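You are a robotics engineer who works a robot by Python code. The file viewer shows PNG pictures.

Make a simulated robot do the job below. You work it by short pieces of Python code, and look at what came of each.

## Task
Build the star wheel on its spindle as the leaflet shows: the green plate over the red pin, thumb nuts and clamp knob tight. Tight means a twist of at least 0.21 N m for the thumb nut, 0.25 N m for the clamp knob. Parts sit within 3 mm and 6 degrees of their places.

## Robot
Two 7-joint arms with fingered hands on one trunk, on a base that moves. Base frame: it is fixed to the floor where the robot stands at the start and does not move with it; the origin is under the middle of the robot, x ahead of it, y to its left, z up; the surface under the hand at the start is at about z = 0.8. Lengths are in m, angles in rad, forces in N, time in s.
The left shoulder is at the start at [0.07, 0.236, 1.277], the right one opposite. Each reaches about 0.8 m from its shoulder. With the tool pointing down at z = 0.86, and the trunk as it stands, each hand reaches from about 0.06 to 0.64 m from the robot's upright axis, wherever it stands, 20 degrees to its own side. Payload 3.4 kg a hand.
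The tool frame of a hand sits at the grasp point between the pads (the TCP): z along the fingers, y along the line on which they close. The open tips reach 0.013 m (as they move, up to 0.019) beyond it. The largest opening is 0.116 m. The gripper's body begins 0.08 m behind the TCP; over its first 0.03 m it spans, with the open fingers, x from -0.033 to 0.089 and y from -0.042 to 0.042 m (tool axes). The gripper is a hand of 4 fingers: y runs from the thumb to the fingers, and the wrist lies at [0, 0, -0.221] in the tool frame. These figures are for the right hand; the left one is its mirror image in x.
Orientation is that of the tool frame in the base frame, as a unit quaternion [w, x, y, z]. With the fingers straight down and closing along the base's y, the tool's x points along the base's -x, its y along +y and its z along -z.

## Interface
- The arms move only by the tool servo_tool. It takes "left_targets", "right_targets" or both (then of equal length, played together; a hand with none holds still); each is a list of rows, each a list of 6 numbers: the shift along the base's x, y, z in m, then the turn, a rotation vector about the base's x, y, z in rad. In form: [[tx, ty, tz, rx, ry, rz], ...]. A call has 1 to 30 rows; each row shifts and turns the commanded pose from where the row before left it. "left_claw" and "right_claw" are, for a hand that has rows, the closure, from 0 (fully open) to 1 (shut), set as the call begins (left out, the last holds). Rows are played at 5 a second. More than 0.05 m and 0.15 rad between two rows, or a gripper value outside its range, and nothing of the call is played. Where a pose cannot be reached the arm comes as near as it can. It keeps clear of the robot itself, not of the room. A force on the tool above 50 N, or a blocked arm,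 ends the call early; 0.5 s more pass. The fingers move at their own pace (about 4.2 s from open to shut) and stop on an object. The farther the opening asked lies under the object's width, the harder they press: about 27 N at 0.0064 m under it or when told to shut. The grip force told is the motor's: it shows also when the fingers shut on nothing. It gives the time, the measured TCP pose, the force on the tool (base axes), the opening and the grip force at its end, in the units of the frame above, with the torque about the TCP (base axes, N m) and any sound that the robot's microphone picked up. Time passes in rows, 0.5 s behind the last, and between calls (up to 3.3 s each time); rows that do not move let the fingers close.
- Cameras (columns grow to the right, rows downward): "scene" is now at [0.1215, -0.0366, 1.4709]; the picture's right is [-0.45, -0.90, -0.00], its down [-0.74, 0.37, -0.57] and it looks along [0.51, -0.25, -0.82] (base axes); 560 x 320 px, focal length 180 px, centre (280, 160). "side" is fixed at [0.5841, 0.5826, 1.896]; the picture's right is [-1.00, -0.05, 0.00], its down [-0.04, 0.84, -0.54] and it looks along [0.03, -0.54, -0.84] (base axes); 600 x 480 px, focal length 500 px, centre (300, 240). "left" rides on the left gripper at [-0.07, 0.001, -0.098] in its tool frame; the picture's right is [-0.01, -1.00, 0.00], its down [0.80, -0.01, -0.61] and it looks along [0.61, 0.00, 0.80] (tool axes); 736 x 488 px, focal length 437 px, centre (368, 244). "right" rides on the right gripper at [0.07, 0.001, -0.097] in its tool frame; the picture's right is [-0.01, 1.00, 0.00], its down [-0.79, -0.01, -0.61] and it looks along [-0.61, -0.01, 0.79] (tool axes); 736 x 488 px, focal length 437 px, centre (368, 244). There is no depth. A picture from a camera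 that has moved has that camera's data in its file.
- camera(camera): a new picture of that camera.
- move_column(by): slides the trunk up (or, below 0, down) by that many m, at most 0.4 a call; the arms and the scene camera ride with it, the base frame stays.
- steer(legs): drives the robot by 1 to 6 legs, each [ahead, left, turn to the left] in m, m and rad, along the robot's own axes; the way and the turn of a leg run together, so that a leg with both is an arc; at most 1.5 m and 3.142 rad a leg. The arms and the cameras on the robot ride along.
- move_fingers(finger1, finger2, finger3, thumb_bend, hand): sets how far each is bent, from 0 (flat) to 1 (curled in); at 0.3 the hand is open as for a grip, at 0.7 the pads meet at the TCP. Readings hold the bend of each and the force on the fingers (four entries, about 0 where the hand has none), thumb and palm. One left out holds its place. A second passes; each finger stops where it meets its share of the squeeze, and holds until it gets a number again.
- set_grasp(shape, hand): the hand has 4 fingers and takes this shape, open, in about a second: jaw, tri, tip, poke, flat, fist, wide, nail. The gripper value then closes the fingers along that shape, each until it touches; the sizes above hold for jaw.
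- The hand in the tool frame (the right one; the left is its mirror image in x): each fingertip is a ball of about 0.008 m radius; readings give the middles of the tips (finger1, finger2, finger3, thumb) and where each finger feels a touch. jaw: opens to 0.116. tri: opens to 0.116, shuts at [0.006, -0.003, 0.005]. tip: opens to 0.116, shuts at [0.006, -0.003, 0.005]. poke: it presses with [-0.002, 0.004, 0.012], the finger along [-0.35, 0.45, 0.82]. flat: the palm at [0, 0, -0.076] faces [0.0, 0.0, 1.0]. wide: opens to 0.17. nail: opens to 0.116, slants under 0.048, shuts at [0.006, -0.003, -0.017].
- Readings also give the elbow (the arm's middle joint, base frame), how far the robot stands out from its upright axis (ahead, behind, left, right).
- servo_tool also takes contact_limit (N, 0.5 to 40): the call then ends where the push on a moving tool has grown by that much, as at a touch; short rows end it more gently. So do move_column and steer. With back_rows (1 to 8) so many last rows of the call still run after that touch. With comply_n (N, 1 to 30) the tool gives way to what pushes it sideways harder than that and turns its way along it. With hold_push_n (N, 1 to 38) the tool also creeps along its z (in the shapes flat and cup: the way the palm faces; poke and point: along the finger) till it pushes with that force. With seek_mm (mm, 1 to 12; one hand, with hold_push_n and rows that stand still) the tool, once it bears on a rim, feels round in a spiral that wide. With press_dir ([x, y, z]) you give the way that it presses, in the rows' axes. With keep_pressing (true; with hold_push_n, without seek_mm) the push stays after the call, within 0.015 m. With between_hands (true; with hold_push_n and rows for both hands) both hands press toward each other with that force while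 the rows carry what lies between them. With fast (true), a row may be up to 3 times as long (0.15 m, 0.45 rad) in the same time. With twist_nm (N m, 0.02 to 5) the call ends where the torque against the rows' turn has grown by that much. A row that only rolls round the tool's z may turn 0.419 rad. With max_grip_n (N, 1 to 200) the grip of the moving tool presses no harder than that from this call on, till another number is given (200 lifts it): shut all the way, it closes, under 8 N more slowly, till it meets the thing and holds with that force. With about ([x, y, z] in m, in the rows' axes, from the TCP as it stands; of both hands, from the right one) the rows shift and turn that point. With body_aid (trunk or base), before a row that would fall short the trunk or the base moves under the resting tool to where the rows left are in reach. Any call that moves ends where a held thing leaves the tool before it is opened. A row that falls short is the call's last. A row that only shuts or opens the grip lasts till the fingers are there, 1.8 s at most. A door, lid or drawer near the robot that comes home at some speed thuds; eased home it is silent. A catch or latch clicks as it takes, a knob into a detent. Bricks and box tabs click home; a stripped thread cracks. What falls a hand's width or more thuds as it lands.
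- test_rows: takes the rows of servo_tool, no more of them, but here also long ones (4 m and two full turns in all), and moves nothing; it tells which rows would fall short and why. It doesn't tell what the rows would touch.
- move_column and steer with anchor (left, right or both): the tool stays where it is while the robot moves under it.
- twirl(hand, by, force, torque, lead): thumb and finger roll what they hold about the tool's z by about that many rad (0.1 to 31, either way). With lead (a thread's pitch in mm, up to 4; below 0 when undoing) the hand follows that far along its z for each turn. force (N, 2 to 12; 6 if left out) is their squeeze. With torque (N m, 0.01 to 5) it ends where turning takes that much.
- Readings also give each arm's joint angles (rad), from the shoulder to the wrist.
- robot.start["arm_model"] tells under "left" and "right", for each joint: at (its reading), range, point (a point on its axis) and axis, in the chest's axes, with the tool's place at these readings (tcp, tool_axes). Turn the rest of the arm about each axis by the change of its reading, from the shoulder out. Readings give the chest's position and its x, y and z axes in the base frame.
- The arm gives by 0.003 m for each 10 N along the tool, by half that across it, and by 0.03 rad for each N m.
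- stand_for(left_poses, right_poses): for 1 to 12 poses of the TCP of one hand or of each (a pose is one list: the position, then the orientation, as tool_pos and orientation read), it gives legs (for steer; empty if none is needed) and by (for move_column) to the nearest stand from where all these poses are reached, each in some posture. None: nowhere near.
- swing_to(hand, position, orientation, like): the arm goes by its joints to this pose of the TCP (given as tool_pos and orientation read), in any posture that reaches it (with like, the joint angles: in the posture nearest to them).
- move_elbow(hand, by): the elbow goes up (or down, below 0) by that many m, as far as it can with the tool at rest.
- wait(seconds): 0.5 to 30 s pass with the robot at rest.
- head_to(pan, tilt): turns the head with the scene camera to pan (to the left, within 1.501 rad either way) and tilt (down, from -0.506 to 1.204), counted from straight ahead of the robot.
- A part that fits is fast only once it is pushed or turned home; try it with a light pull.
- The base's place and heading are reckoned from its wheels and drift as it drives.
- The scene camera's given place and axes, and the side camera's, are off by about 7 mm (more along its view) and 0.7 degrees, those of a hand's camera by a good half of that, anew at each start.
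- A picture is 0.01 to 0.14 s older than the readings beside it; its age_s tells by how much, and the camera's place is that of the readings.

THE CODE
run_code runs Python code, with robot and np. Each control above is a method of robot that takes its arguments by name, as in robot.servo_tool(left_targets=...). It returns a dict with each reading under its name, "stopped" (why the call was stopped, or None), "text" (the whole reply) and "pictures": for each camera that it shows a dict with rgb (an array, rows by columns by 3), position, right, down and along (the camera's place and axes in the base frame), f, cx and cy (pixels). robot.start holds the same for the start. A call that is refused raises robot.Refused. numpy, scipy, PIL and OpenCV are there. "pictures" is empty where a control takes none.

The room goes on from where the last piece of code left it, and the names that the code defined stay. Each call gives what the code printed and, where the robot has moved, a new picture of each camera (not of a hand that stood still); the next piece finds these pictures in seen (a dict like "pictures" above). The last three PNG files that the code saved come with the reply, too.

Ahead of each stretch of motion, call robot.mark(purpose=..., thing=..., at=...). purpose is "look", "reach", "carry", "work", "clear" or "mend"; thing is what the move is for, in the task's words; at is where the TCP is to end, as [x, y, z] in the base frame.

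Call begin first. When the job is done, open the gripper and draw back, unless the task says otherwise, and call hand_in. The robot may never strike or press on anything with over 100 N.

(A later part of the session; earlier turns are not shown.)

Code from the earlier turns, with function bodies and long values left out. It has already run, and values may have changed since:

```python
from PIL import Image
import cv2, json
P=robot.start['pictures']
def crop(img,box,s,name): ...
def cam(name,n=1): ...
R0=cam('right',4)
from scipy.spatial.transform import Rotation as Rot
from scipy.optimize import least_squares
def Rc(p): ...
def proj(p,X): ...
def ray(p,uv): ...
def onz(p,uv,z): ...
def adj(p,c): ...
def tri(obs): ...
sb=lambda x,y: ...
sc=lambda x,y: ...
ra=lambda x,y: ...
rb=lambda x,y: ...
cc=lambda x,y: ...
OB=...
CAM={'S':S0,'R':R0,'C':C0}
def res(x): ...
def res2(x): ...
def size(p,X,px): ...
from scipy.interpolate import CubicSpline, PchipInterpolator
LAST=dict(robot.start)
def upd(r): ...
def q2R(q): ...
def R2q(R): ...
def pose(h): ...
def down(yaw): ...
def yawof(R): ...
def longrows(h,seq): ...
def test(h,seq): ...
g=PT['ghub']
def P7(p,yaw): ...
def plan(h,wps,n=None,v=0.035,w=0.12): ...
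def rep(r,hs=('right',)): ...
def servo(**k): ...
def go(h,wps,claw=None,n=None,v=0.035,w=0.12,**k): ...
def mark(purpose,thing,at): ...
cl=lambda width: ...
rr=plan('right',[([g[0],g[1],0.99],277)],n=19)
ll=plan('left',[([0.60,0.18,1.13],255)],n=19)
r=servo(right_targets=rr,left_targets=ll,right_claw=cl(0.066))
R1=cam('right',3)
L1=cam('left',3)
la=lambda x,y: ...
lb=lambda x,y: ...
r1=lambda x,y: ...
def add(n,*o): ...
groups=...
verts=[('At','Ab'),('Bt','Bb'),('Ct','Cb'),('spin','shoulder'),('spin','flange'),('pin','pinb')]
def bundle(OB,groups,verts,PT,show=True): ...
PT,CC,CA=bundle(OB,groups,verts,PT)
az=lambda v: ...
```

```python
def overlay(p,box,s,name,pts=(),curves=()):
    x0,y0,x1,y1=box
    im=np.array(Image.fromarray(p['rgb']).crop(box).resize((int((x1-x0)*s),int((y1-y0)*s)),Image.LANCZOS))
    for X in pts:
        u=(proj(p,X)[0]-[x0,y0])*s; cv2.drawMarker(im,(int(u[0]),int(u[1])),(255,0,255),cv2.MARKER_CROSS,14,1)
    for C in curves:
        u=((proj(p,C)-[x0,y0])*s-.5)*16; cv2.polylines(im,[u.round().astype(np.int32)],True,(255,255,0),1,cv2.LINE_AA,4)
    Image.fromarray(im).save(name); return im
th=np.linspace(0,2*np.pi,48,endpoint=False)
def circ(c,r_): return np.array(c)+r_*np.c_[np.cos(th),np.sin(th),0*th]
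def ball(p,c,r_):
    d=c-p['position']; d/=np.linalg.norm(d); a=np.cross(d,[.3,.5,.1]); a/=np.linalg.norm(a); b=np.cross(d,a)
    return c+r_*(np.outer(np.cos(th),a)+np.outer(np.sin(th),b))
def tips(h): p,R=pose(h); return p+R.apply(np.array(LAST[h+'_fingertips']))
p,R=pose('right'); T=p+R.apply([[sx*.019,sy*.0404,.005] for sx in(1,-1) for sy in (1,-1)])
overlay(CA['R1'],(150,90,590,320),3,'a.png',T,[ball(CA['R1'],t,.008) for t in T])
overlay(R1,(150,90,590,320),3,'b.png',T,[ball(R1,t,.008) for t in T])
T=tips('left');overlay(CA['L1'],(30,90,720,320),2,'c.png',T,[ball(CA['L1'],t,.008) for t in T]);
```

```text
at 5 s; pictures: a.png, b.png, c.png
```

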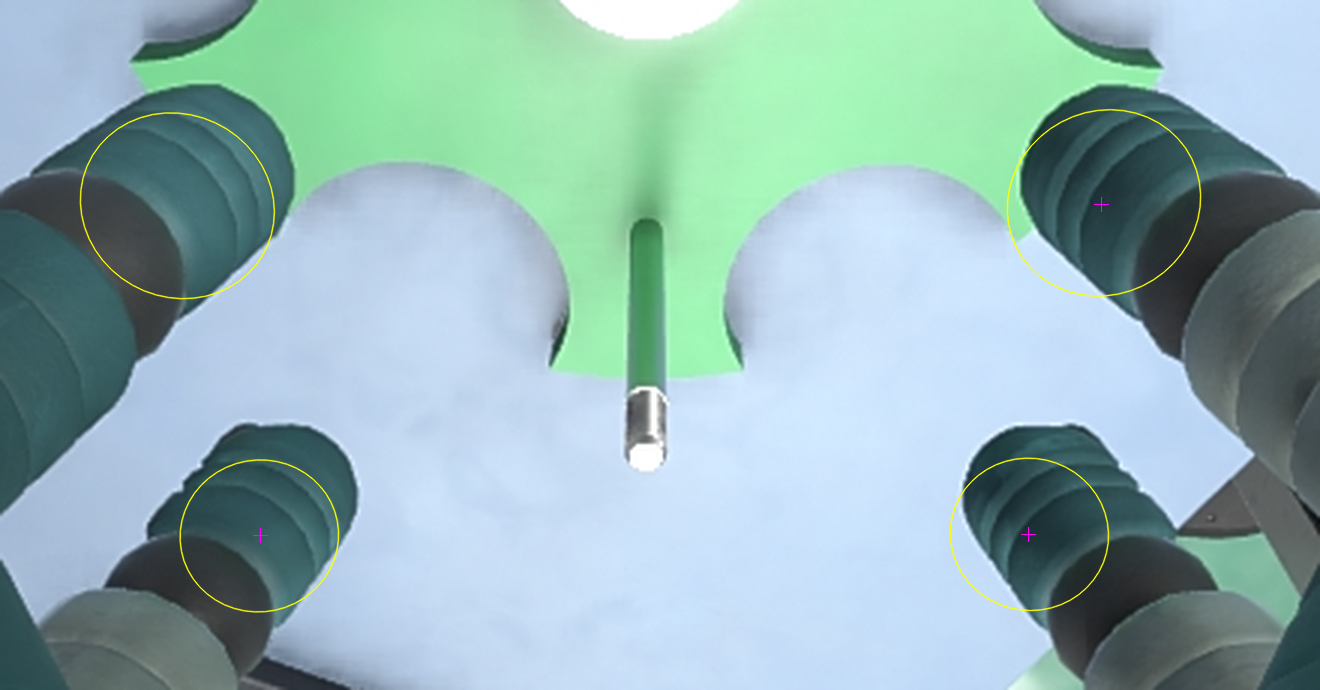

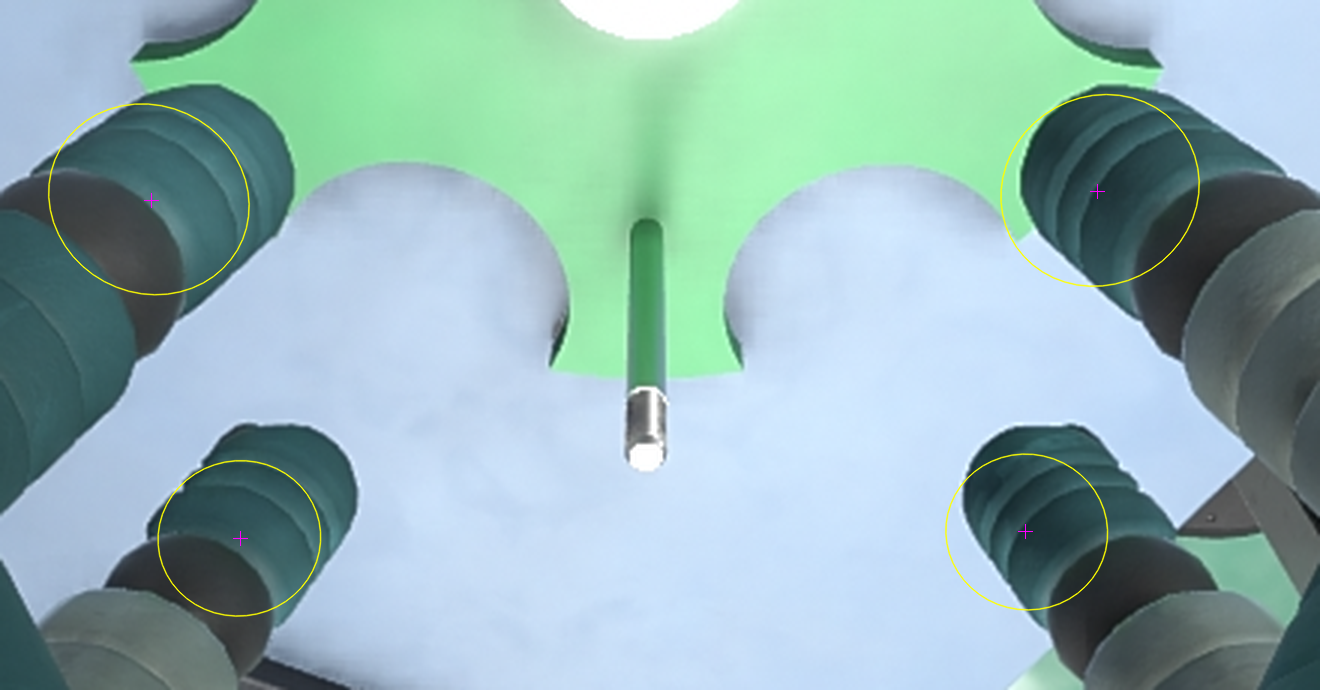

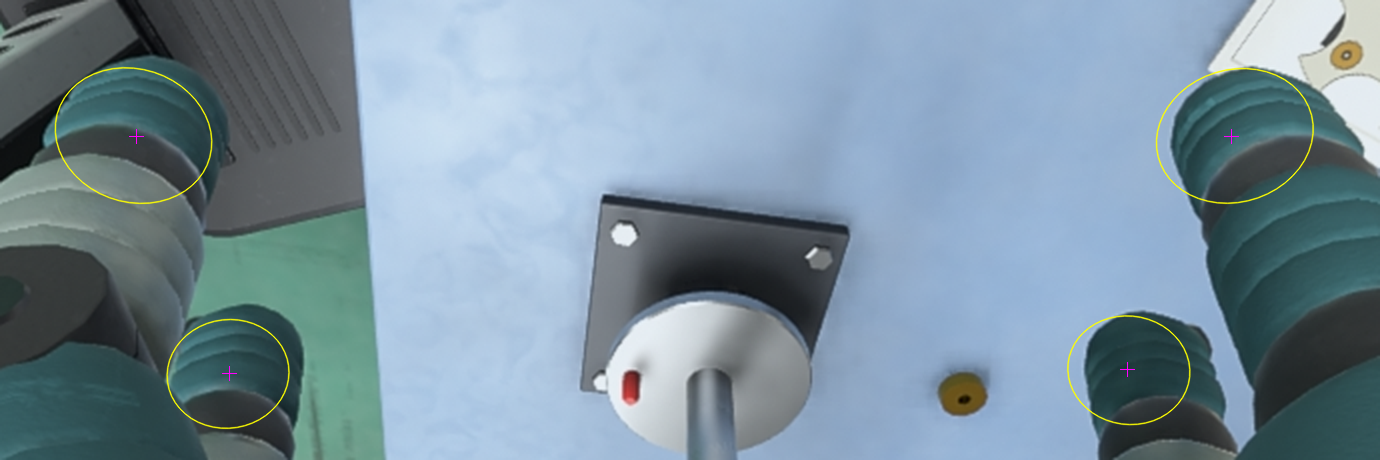

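```python
TOOLOBS=[]
for h,pic,us in(('right',R1,(369.0,370.0)),('left',L1,(380.0,377.0))):
    p,R=pose(h)
    near=1 if h=='right' else -1
    for sx,u in zip((near,-near),us): TOOLOBS.append((h[0].upper(),pic,p+R.apply([sx*.019,0,.005]),u))
    print(h,R.inv().apply(pic['position']-p), (R.inv()*Rot.from_matrix(Rc(pic))).as_matrix())
def bundle(OB,groups,verts,PT,show=None,zfix={}):
    names=list(OB); ix={n:i for i,n in enumerate(names)}
    pics=sorted({c for n in names for c,_ in OB[n]}); cams='SRCL'
    X0=np.array([PT[n] if n in PT else tri([(CAM[c],uv) for c,uv in OB[n]]) for n in names])
    by={c:([ix[n] for n in names for cc_,_ in OB[n] if cc_==c],np.array([uv for n in names for cc_,uv in OB[n] if cc_==c])) for c in pics}
    o=24+6*len(pics)
    def camof(x,c): return adj(CAM[c],x[6*cams.index(c[0]):][:6]+x[24+6*pics.index(c):][:6])
    def f(x):
        X=x[o:].reshape(-1,3); r=[]
        for c in pics: r+=list(((proj(camof(x,c),X[by[c][0]])-by[c][1])/0.4).ravel())
        for i,s_ in enumerate([1,.55,1,.55]): r+=list(x[6*i:6*i+3]/(np.array([.004,.004,.007])*s_))+list(x[6*i+3:6*i+6]/(0.007*s_))
        r+=list((x[24:o].reshape(-1,6)/np.array([.0005]*3+[.0015]*3)).ravel())
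        for g_ in groups:
            z=X[[ix[n] for n in g_],2]; r+=list((z-z.mean())/0.0003)
        for a,b in verts: r+=list((X[ix[a],:2]-X[ix[b],:2])/0.0002)
        for c,pic,Xt,u in TOOLOBS: r.append((proj(adj(pic,x[6*cams.index(c):][:6]),Xt)[0,0]-u)/2.5)
        for n,z in zfix.items(): r.append((X[ix[n],2]-z)/0.0005)
        return np.array(r)
    sol=least_squares(f,np.r_[np.zeros(o),X0.ravel()],loss='soft_l1',f_scale=2,x_scale=0.001)
    x=sol.x; P_=dict(zip(names,x[o:].reshape(-1,3)))
    cov=np.linalg.inv(sol.jac.T@sol.jac); sd=np.sqrt(np.diag(cov))
    print(x[:24].reshape(4,6)); print(dict(zip(pics,x[24:o].reshape(-1,6))))
    for n in (show or []): print(n,P_[n],sd[o+3*ix[n]:][:3],'max res %.1f'%max(np.abs(proj(camof(x,c),P_[n])[0]-uv).max() for c,uv in OB[n]))
    return P_,{k:x[6*i:6*i+6] for i,k in enumerate(cams)},{c:camof(x,c) for c in pics}
for h,pic in (('right',R0),('left',P['left'])):
    p=np.array(robot.start[h+'_tool_pos']);R=q2R(robot.start[h+'_orientation']);print(h,R.inv().apply(pic['position']-p), (R.inv()*Rot.from_matrix(Rc(pic))).as_matrix())
PT,CC,CA=bundle(OB,groups,verts,PT,['ghub','spin','pin','flange'])
g=PT['ghub']
mark('reach','green plate',[g[0],g[1],g[2]+0.0005])
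r=go('right',[([g[0],g[1],g[2]+0.0005],276.2)],v=0.025)
```

```text
right [ 0.0689  0.003  -0.0977] [[-0.0097 -0.7947 -0.6069]
 [ 1.     -0.0083 -0.0051]
 [-0.001  -0.6069  0.7948]]
left [-0.0713  0.0008 -0.0963] [[-0.0079  0.7942  0.6076]
 [-1.     -0.0043 -0.0074]
 [-0.0032 -0.6077  0.7942]]
right [ 0.0711 -0.0012 -0.0986] [[-0.009  -0.7944 -0.6073]
 [ 1.     -0.0072 -0.0054]
 [-0.0001 -0.6073  0.7945]]
left [-0.0696  0.0021 -0.0974] [[-0.0088  0.7951  0.6064]
 [-1.     -0.007  -0.0054]
 [-0.0001 -0.6064  0.7951]]
[[-0.002  -0.0024 -0.002   0.0002 -0.0056 -0.0035]
 [-0.0025 -0.0005 -0.0034 -0.0027  0.0027 -0.0056]
 [ 0.0009  0.001  -0.0043 -0.0006  0.0072 -0.0053]
 [-0.0026 -0.0002  0.0056 -0.0006 -0.0003 -0.0005]]
{'C': array([ 0.    ,  0.    , -0.    , -0.    ,  0.0003, -0.0002]), 'L1': array([ 0.0002, -0.    ,  0.0001, -0.0001,  0.0002, -0.0001]), 'R': array([ 0.0002,  0.0002, -0.0001, -0.    ,  0.0003,  0.0009]), 'R1': array([ 0.0002, -0.0002,  0.0001, -0.0004,  0.0008, -0.0018]), 'S': array([-0.    , -0.    , -0.    ,  0.    , -0.0002, -0.0002])}
ghub [ 0.4432 -0.3865  0.8275] [0.0006 0.0007 0.0024] max res 0.3
spin [ 0.5485 -0.0672  0.9892] [0.0007 0.0013 0.0022] max res 0.4
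pin [ 0.5097 -0.0519  0.885 ] [0.0007 0.0012 0.0023] max res 0.2
flange [ 0.5485 -0.0672  0.8668] [0.0007 0.0013 0.0023] max res 0.3
t 7.6 stopped: None
right [ 0.4414 -0.3844  0.8257] yaw 276.3 z [0.0053 0.006 ] F [-0.2, -0.1, -0.1] T [-0.02, 0.01, -0.01] w 0.0651 g 0.0 ff [0.0, 0.0, 0.1, 0.0, 0.1, 0.0]
   right joints allow a turn about the tool's z of: [6.283, -0.175]
at 8 s; pictures: scene, right, side
```

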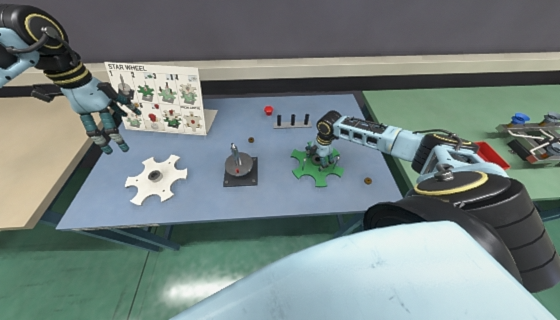

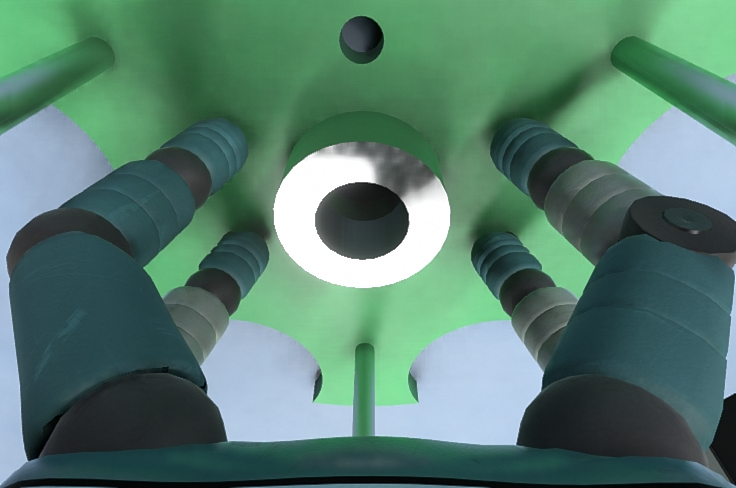

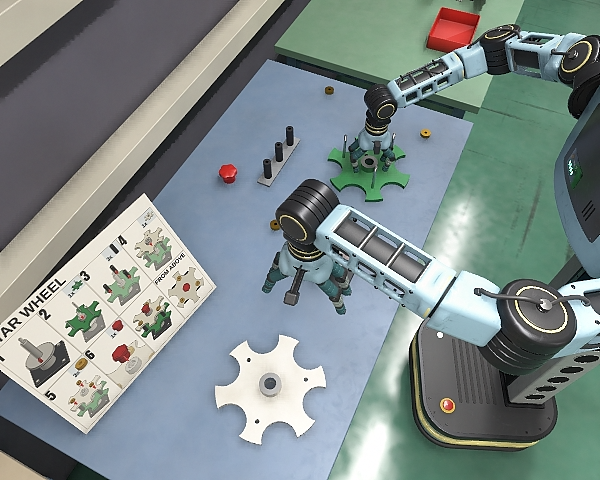

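```python
R2=cam('right',2); CAM['R2']=R2
MP={'right':np.array([0.070,0.001,-0.0975]),'left':np.array([-0.070,0.001,-0.0975])}
MR={'right':Rot.from_matrix([[-0.009,-0.7946,-0.6071],[1,-0.0072,-0.0054],[0,-0.6071,0.7946]]),'left':Rot.from_matrix([[-0.009,0.7946,0.6071],[-1,-0.0072,-0.0054],[0,-0.6071,0.7946]])}
def campose(h,pic):
    R=Rot.from_matrix(Rc(pic))*MR[h].inv(); return np.array(pic['position'])-R.apply(MP[h]),R
for pic in (R0,R1,R2,seen['right']):
    p,R=campose('right',pic); print(p,yawof(R),R.as_matrix()[:2,2])
print(pose('right')[0])
crop(R2['rgb'],(250,0,480,300),4,'a.png')
crop(R2['rgb'],(0,0,736,440),2,'b.png')
```

```text
[ 0.3429 -0.4597  1.1713] 180.1123419913798 [-0.0018  0.002 ]
[ 0.4407 -0.384   0.9915] 276.76825128927135 [-0.0038 -0.0005]
[ 0.4412 -0.3839  0.8275] 276.33073778523647 [0.0049 0.0033]
[ 0.4412 -0.3839  0.8275] 276.33073778523647 [0.0049 0.0033]
[ 0.4414 -0.3844  0.8257]
at 8 s; pictures: a.png, b.png
```

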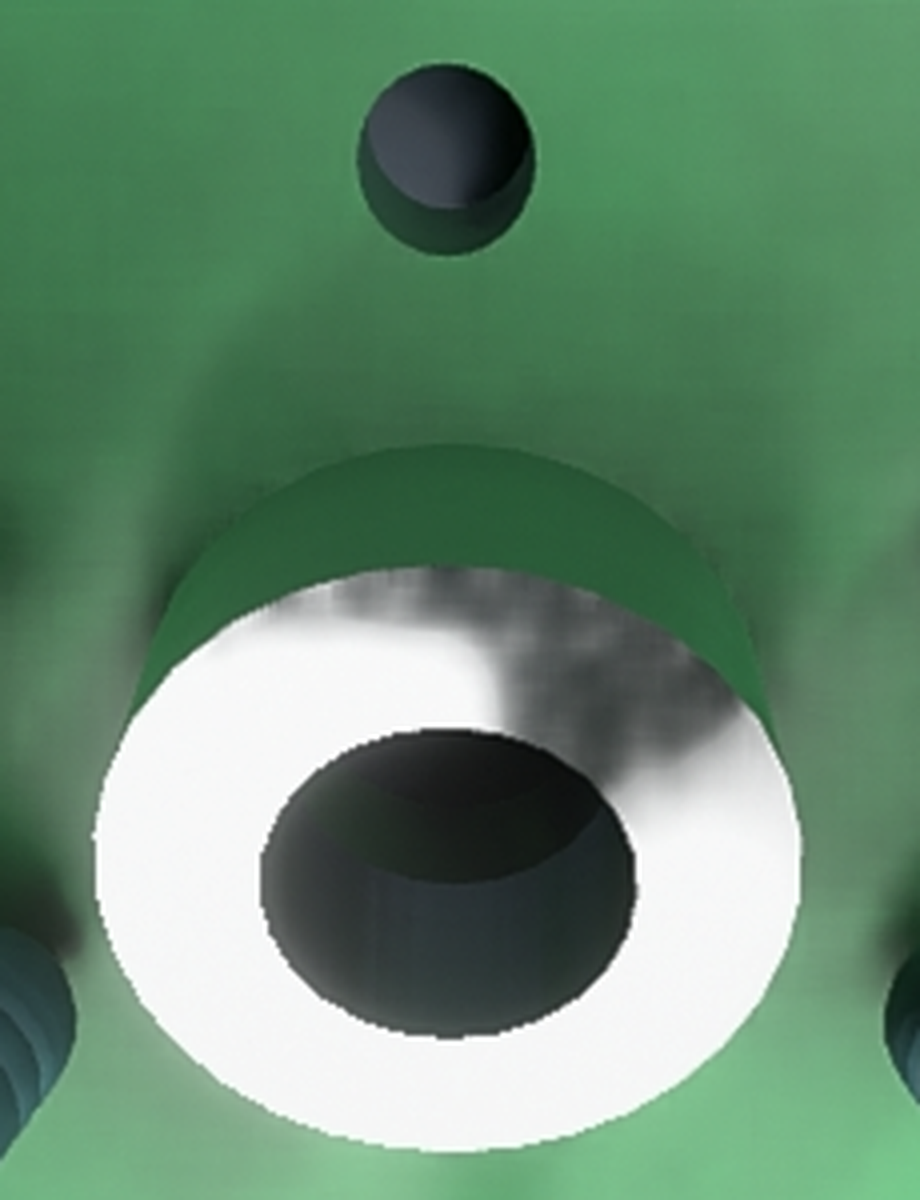

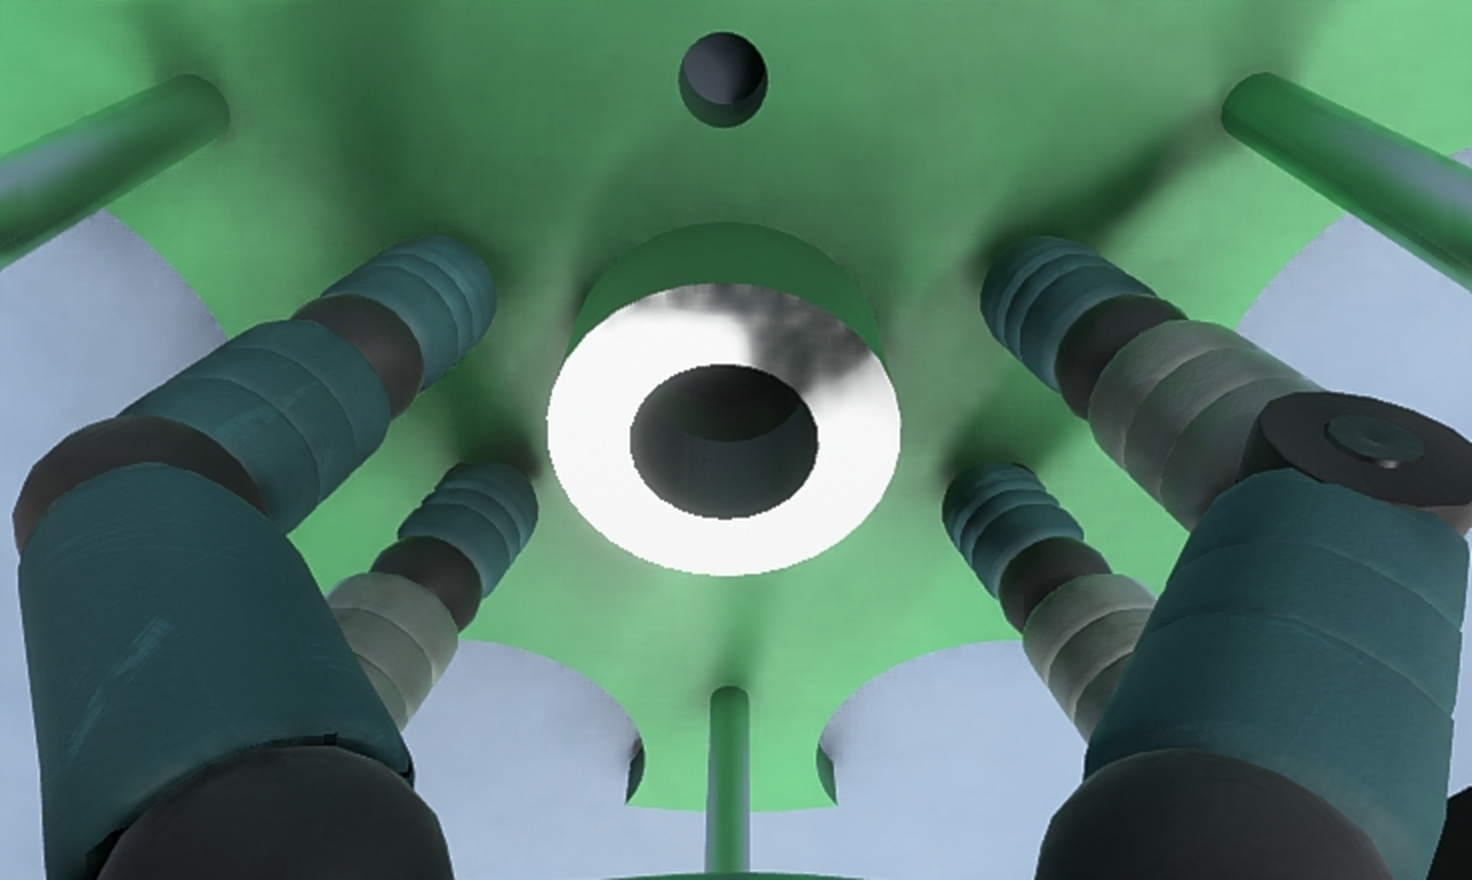

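```python
from scipy.ndimage import map_coordinates, gaussian_filter
def edges(p,C,win=6,closed=True):
    im=gaussian_filter(p['rgb'].astype(float),(0.6,0.6,0)); u=proj(p,C)
    t=np.roll(u,-1,0)-np.roll(u,1,0); nrm=np.c_[t[:,1],-t[:,0]]; nrm/=np.linalg.norm(nrm,axis=1)[:,None]
    d=np.arange(-win,win+.01,.1); out=[];st=[]
    for a,b in zip(u,nrm):
        q=a+np.outer(d,b)-.5
        v=np.array([map_coordinates(im[...,k],[q[:,1],q[:,0]],order=1,mode='nearest') for k in range(3)])
        gr=np.linalg.norm(gaussian_filter(v,(0,5),order=(0,1),mode='nearest'),axis=0); i=gr.argmax(); out.append(a+d[i]*b); st.append(gr[i]*10)
    return np.array(out),np.array(st)
def fitcirc(p,c,r_,win=(8,3),sel=None,fixr=False):
    c=np.array(c,float)
    for w_ in win:
        e,st=edges(p,circ(c,r_),w_)
        ok=(st>2)&(e[:,0]>2)&(e[:,1]>2)
        if sel is not None: ok&=sel(e)
        Q=np.array([onz(p,u,c[2]) for u in e[ok]])[:,:2]
        s_=least_squares(lambda x:np.r_[(np.linalg.norm(Q-x[:2],axis=1)-x[2])*1000,(x[2]-r_)*(1e5 if fixr else 0)],[c[0],c[1],r_],loss='cauchy' if not fixr else 'soft_l1',f_scale=0.2)
        c[:2]=s_.x[:2]; r_=s_.x[2]
    return c,r_,np.median(np.abs(s_.fun))
R2a=adj(R2,CC['R'])
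o1=fitcirc(R2a,g,.024,(12,4)); o2=fitcirc(R2a,o1[0],.0127,(6,3)); o3=fitcirc(R2a,onz(R2a,(361.7,40.5),.808),.0054,(4,2))
print(o1,o2,o3); print(fitcirc(CA['R1'],g,.024,(3,2)),fitcirc(CA['R1'],g,.0127,(3,2)),fitcirc(CA['R'],g,.024,(2,2)),fitcirc(CA['R'],g,.0127,(2,2)))
r2=lambda x,y:('R2',(x/2,y/2))
add('ghub',('R2',tuple(proj(R2a,(o1[0]+o2[0])/2)[0]))); add('ghole',('R2',tuple(proj(R2a,o3[0])[0])))
add('Ab',r2(195,107)); add('Bb',r2(1257,105)); add('Cb',r2(729.5,697)); add('g4',r2(625,804)); add('g3',r2(838,805))
PT,CC,CA=bundle(OB,groups,verts,PT,['ghub','ghole','Ab','Bb','Cb','spin','pin','flange'])
def fk(h):
    m=robot.start['arm_model'][h]; dq=np.array(LAST[h+'_joint angles'])-m['at']
    p=np.array(m['tcp']); R=np.array(m['tool_axes']).T
    for i in range(6,-1,-1):
        Q=Rot.from_rotvec(np.array(m['axis'][i])/np.linalg.norm(m['axis'][i])*dq[i]).as_matrix(); a=np.array(m['point'][i]); p=a+Q@(p-a); R=Q@R
    A=np.array(LAST['chest axes']).T; return np.array(LAST['chest position'])+A@p, Rot.from_matrix(A@R)
for h in('left','right'):
    p,R=fk(h); print('fk',p,yawof(R),R.as_matrix()[:2,2])
print(campose('left',L1)[0],pose('left')[0])
p,R=campose('right',R2); print('hub in tool',R.inv().apply(PT['ghub']-p))
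```

```text
(array([ 0.4449, -0.3863,  0.8275]), np.float64(0.024440191406470062), np.float64(0.03689466143136019)) (array([ 0.4449, -0.3864,  0.8275]), np.float64(0.01308731414134737), np.float64(0.044440469388212084)) (array([ 0.4496, -0.429 ,  0.808 ]), np.float64(0.005643909253819282), np.float64(0.023381056418567137))
(array([ 0.4431, -0.3862,  0.8275]), np.float64(0.024358920893314307), np.float64(0.08110973361569185)) (array([ 0.4432, -0.3863,  0.8275]), np.float64(0.012781429236986342), np.float64(0.07642202031929966)) (array([ 0.4435, -0.3864,  0.8275]), np.float64(0.024199754939175443), np.float64(0.09942661225120428)) (array([ 0.4436, -0.3863,  0.8275]), np.float64(0.01285065339319755), np.float64(0.09993804247103097))
[[-0.0017 -0.0028  0.0001  0.0003 -0.0059 -0.0041]
 [-0.0023 -0.0001 -0.0025 -0.0028  0.0029 -0.0061]
 [ 0.0012  0.0006 -0.0031 -0.0003  0.0067 -0.0058]
 [-0.0026  0.0002  0.0064 -0.0008  0.0001 -0.0009]]
{'C': array([ 0.    ,  0.    , -0.    , -0.    ,  0.0003, -0.0002]), 'L1': array([ 0.0002,  0.    ,  0.0001, -0.0001,  0.0003, -0.0001]), 'R': array([ 0.0003,  0.0002, -0.0001, -0.0002,  0.0004,  0.001 ]), 'R1': array([-0.0003, -0.0004, -0.0004, -0.    ,  0.0001, -0.0024]), 'R2': array([ 0.0008,  0.0001,  0.0005, -0.0002,  0.0007,  0.0003]), 'S': array([-0.    , -0.    ,  0.    ,  0.    , -0.0003, -0.0002])}
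ghub [ 0.4438 -0.3862  0.8282] [0.0005 0.0007 0.0022] max res 0.4
ghole [ 0.4485 -0.428   0.8083] [0.0006 0.0007 0.0022] max res 0.3
Ab [ 0.5154 -0.4176  0.8084] [0.0006 0.0007 0.0022] max res 0.4
Bb [ 0.3806 -0.4327  0.8082] [0.0006 0.0006 0.0022] max res 0.8
Cb [ 0.4351 -0.3085  0.8082] [0.0005 0.0007 0.0022] max res 0.5
spin [ 0.5486 -0.0676  0.9894] [0.0006 0.0011 0.0021] max res 0.5
pin [ 0.5099 -0.0523  0.8853] [0.0007 0.0011 0.0022] max res 0.2
flange [ 0.5487 -0.0676  0.8671] [0.0006 0.0011 0.0022] max res 0.3
fk [0.596  0.1836 1.1302] 255.18035373421174 [0.0018 0.004 ]
fk [ 0.4411 -0.3819  0.8275] 276.33737303642215 [0.0072 0.0044]
[0.5969 0.1819 1.129 ] [0.5964 0.1809 1.13  ]
hub in tool [ 0.0026 -0.0024 -0.0007]
at 8 s; pictures: none, as the robot has not moved
```

```python
Z=[0.]*6
r=servo(right_targets=[[0.0022,-0.0018,0.0007,0,0,0]]+[Z]*8,right_claw=1.0)
print(r['right_fingertips'],r['right_bend'])
```

```text
t 10.0 stopped: None
right [ 0.4449 -0.386   0.8263] yaw 276.3 z [0.0052 0.0088] F [0.5, 0.5, -0.3] T [0.04, 0.05, 0.03] w 0.0291 g 19.1 ff [22.1, 23.0, 23.3, 0.0, 20.4, 0.1]
   left_mean force: [0.09, -0.2, -0.02] | right_mean force: [0.36, -0.3, -0.01] | right_touch: [[0.0162, 0.0163, 0.0046], [-0.0167, 0.0178, 0.004], [-0.0171, -0.0167, 0.0038], [0.0161, -0.0167, 0.0031]] | right joints allow a turn about the tool's z of: [6.283, 0.0]
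[[0.0195, 0.0204, 0.0039], [-0.0188, 0.0219, 0.004], [-0.0195, -0.0221, 0.0032], [0.0189, -0.0208, 0.0028]] [0.61, 0.61, 0.61, 0.6]
at 10 s; pictures: scene, right, side
```

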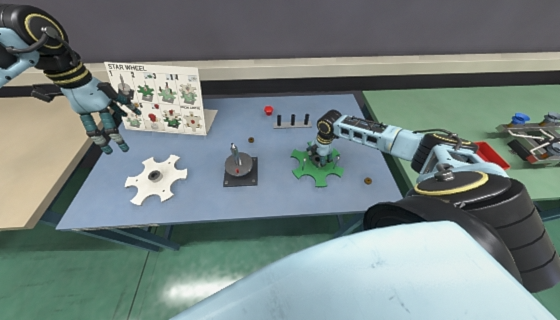

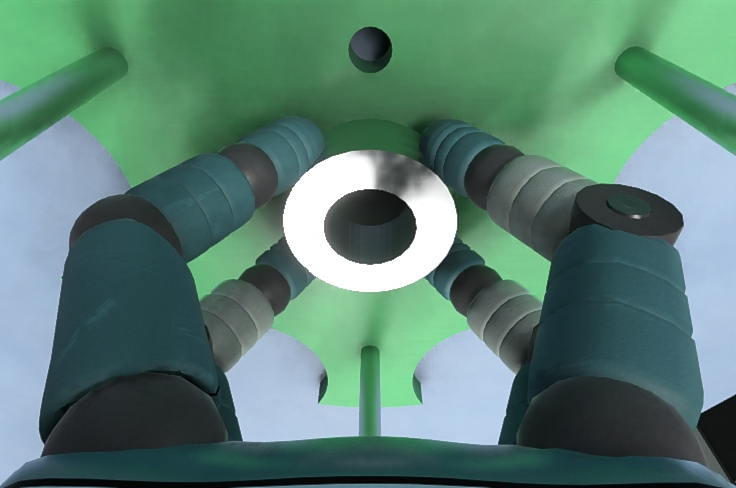

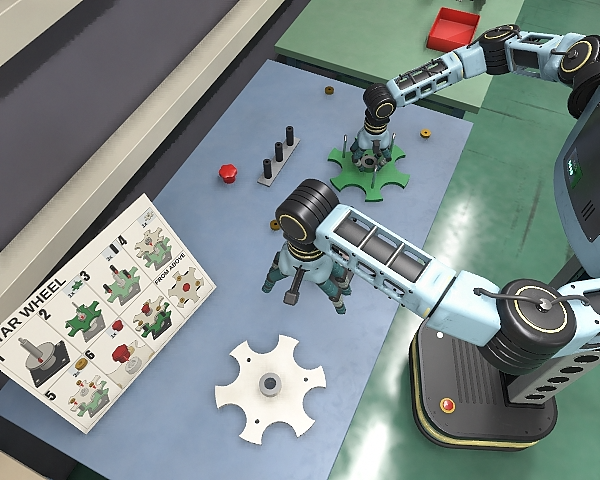

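```python
def best(h,pic=None):
    pic=pic or cam(h); a,Ra_=campose(h,pic); b,Rb=pose(h)
    return (a+b)/2, Rot.concatenate([Ra_,Rb]).mean()
def spin_to(h,yaw):
    R=pose(h)[1]; d=(yaw-yawof(R)+180)%360-180; return Rot.from_rotvec([0,0,np.radians(d)])*R
R3=seen['right']; print(campose('right',R3)[0],campose('right',R3)[1].as_matrix()[:2,2],fk('right')[0])
s=PT['spin']; p=pose('right')[0]
mark('carry','green plate',[s[0],s[1],0.91])
mid=p+(s-p)*0.38
r=go('right',[([p[0],p[1],0.89],spin_to('right',276)),([mid[0],mid[1],1.034],spin_to('right',222)),([s[0],s[1],1.034],spin_to('right',158))],n=27)
```

```text
[ 0.4425 -0.3862  0.8269] [0.003  0.0053] [ 0.4449 -0.3846  0.829 ]
t 17.0 stopped: None
right [ 0.5485 -0.0692  1.0333] yaw 158.0 z [ 0.0012 -0.0043] F [1.0, 0.4, -6.8] T [-0.04, 0.02, 0.0] w 0.0291 g 27.0 ff [24.3, 25.8, 26.7, 0.1, 22.3, 0.0]
   right_touch: [[0.0158, 0.0172, 0.0037], [-0.0167, 0.0184, 0.0039], [-0.0168, -0.0168, 0.0042], [0.0158, -0.0166, 0.0028]] | right joints allow a turn about the tool's z of: [3.491, -2.618]
at 17 s; pictures: scene, right, side
```

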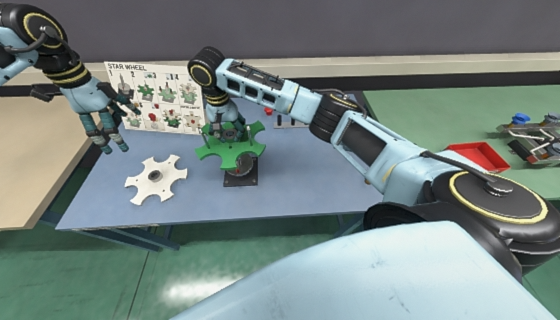

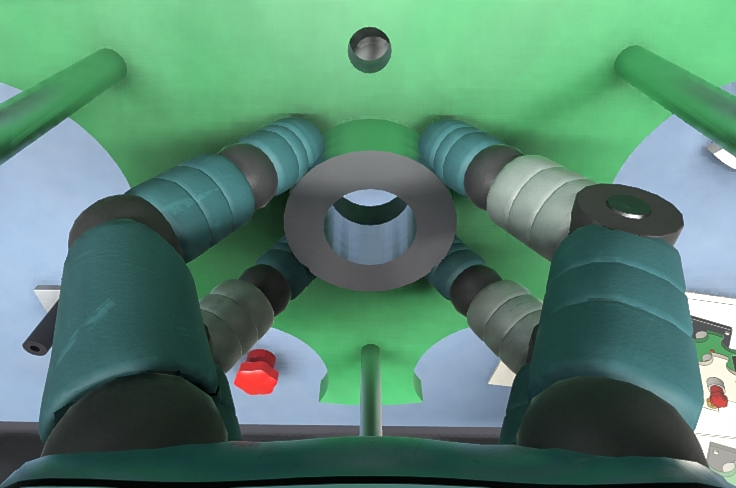

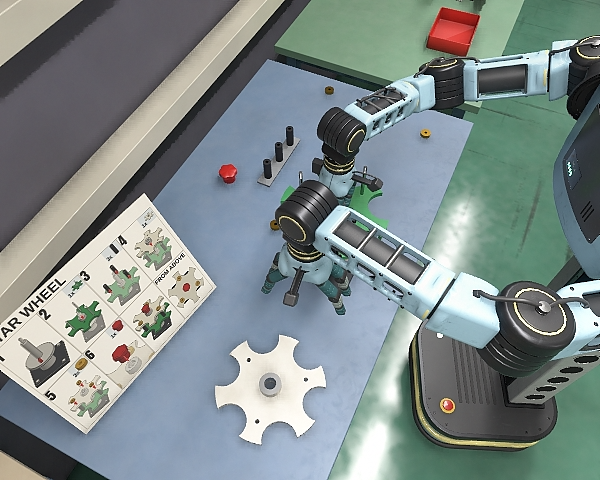

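```python
L2=cam('left',3); R4=cam('right',2)
print(L2['position'],L1['position'],L2['along'],L1['along'])
print(campose('right',R4)[0],fk('right')[0],pose('right')[0])
L2a=dict(CA['L1']); L2a['rgb']=L2['rgb']
# plate model from the fit
g=PT['ghub']
for n in ['g1','g2','g3','g4','g5','g6','Ab','Bb','Cb']: d=PT[n]-g; print(n,np.linalg.norm(d[:2]),(az(d)-276.4+30)%60-30)
def platepts(c,yaw,R=None):
    o=[]
    for k in range(6):
        for e in(-11.9,11.9): a=np.radians(yaw+60*k+e); o.append([.12*np.cos(a),.12*np.sin(a),0])
    for k in range(3): a=np.radians(yaw+60+120*k); o.append([.078*np.cos(a),.078*np.sin(a),0])
    a=np.radians(yaw); o.append([.042*np.cos(a),.042*np.sin(a),0])
    o=np.array(o)
    return np.array(c)+(o if R is None else R.apply(o))
c=np.array([s[0],s[1],1.0145])
overlay(L2a,(200,260,580,488),4,'a.png',platepts(c,158),[circ(c+[0,0,.02],.024)])
overlay(L2a,(305,175,535,305),5,'b.png',[PT[k] for k in('bc1','bc4','bolt1','bolt4','n2','pin')]);
```

```text
[0.6153 0.2508 1.2264] [0.6138 0.2491 1.227 ] [-0.1491 -0.5834 -0.7984] [-0.1494 -0.5824 -0.7991]
[ 0.5469 -0.0689  1.0356] [ 0.5463 -0.0682  1.0366] [ 0.5485 -0.0692  1.0333]
g1 0.11931586153737972 12.109357749027481
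g2 0.11992349554297617 -12.01885346715261
g3 0.12021514290503488 11.978005109291217
g4 0.12035693971502036 -12.034328550094898
g5 0.12009756249337626 11.882278721001938
g6 0.120146454075758 -11.77311893253497
Ab 0.07820098393630692 -0.08250208289558714
Bb 0.07846261097601967 -0.08622641796929997
Cb 0.07820956385316909 -0.004124888235764956
at 17 s; pictures: a.png, b.png
```

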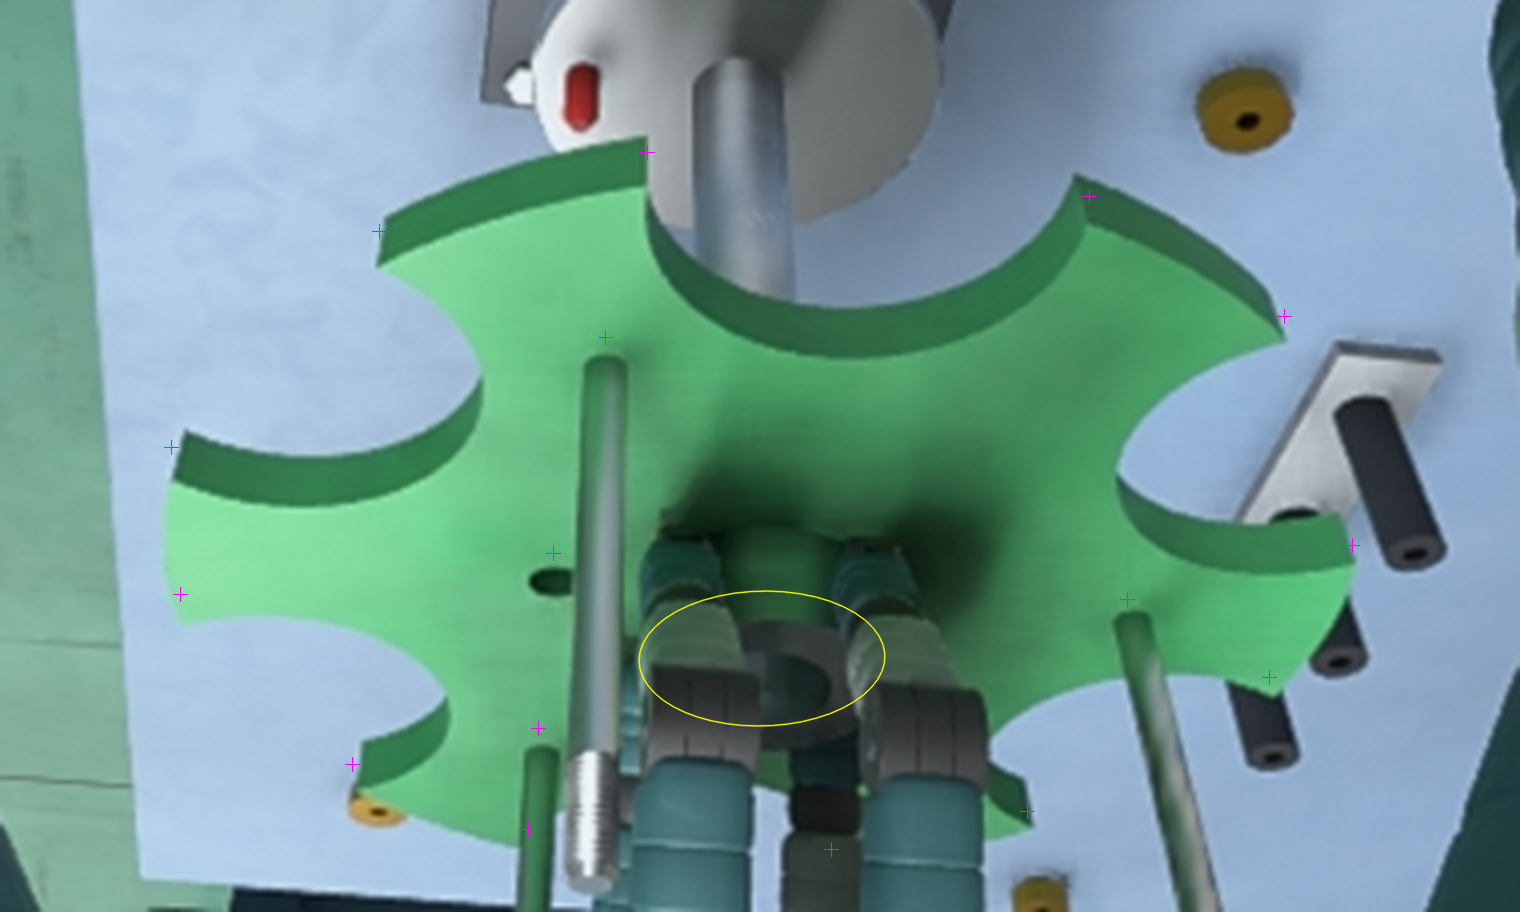

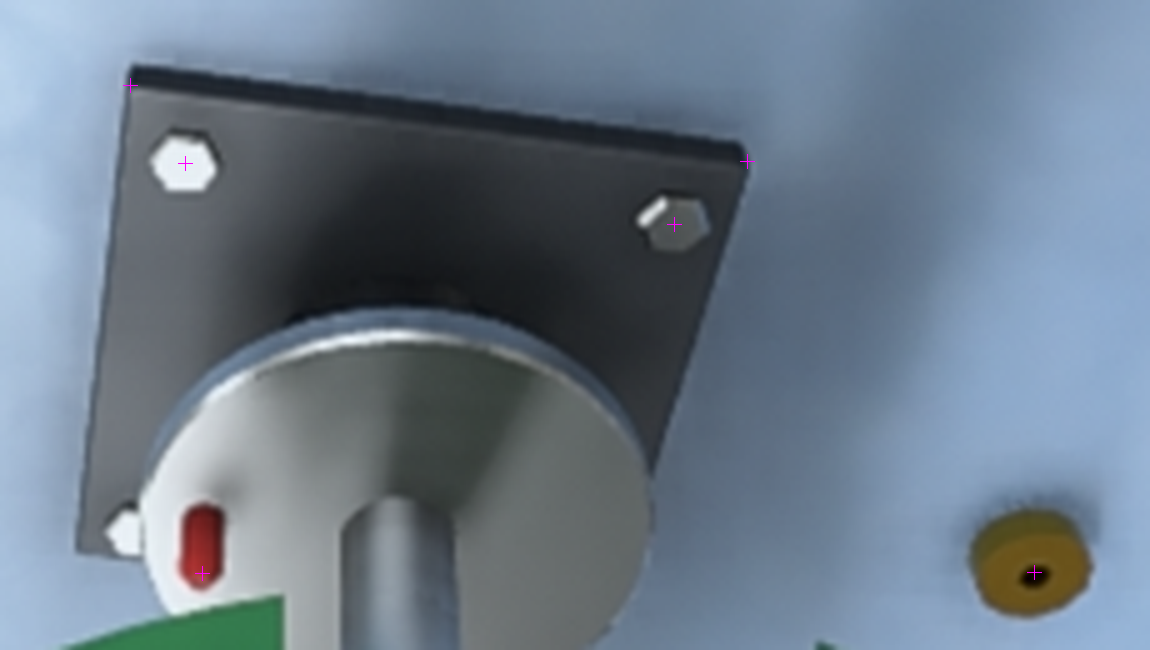

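```python
C2=cam('scene',6); S2=cam('side',4)
C2a=adj(C2,CC['C']); S2a=dict(CA['S']); S2a['rgb']=S2['rgb']
ob={0:(172,481),1:(183,625),2:(356,790),5:(1035,826),6:(1276,696),7:(1356,563),8:(1286,339),9:(1086,222),10:(646,185),11:(377,267),12:(541,753),13:(1132,622),14:(605,368),15:(554,582)}
uv=np.array(list(ob.values()))/4+[200,259.6]; ii=list(ob)
f=lambda x:(proj(L2a,platepts(x[:3],x[3],Rot.from_rotvec([x[4],x[5],0]))[ii])-uv).ravel()
so=least_squares(f,[*c,158,0,0],x_scale=[.001]*3+[1,.01,.01]); print(so.x,np.abs(so.fun).max(),np.sqrt(np.diag(np.linalg.inv(so.jac.T@so.jac)))*.35)
PP=platepts(so.x[:3],so.x[3],Rot.from_rotvec([*so.x[4:],0]))
overlay(C2a,(180,100,320,200),10,'a.png',list(PP)+[PT[k] for k in('bc1','bc2','bolt1','bolt2','sp1','sp2','sp3','knob')])
overlay(S2a,(255,120,435,240),8,'b.png',list(PP)+list(PP[12:15]+[0,0,.088])+[PT[k] for k in('n3','sp1','sp2','sp3')])
overlay(adj(R4,CC['R']),(0,0,736,440),2,'c.png',list(PP)+[PT[k] for k in('knob','sp3','t2')],[circ(so.x[:3]+[0,0,.02],.024)]);
```

```text
[  0.5484  -0.0708   1.0178 158.4797   0.0049   0.0066] 0.6812965254349592 [0.0001 0.0003 0.0002 0.0564 0.0014 0.0012]
at 17 s; pictures: a.png, b.png, c.png
```

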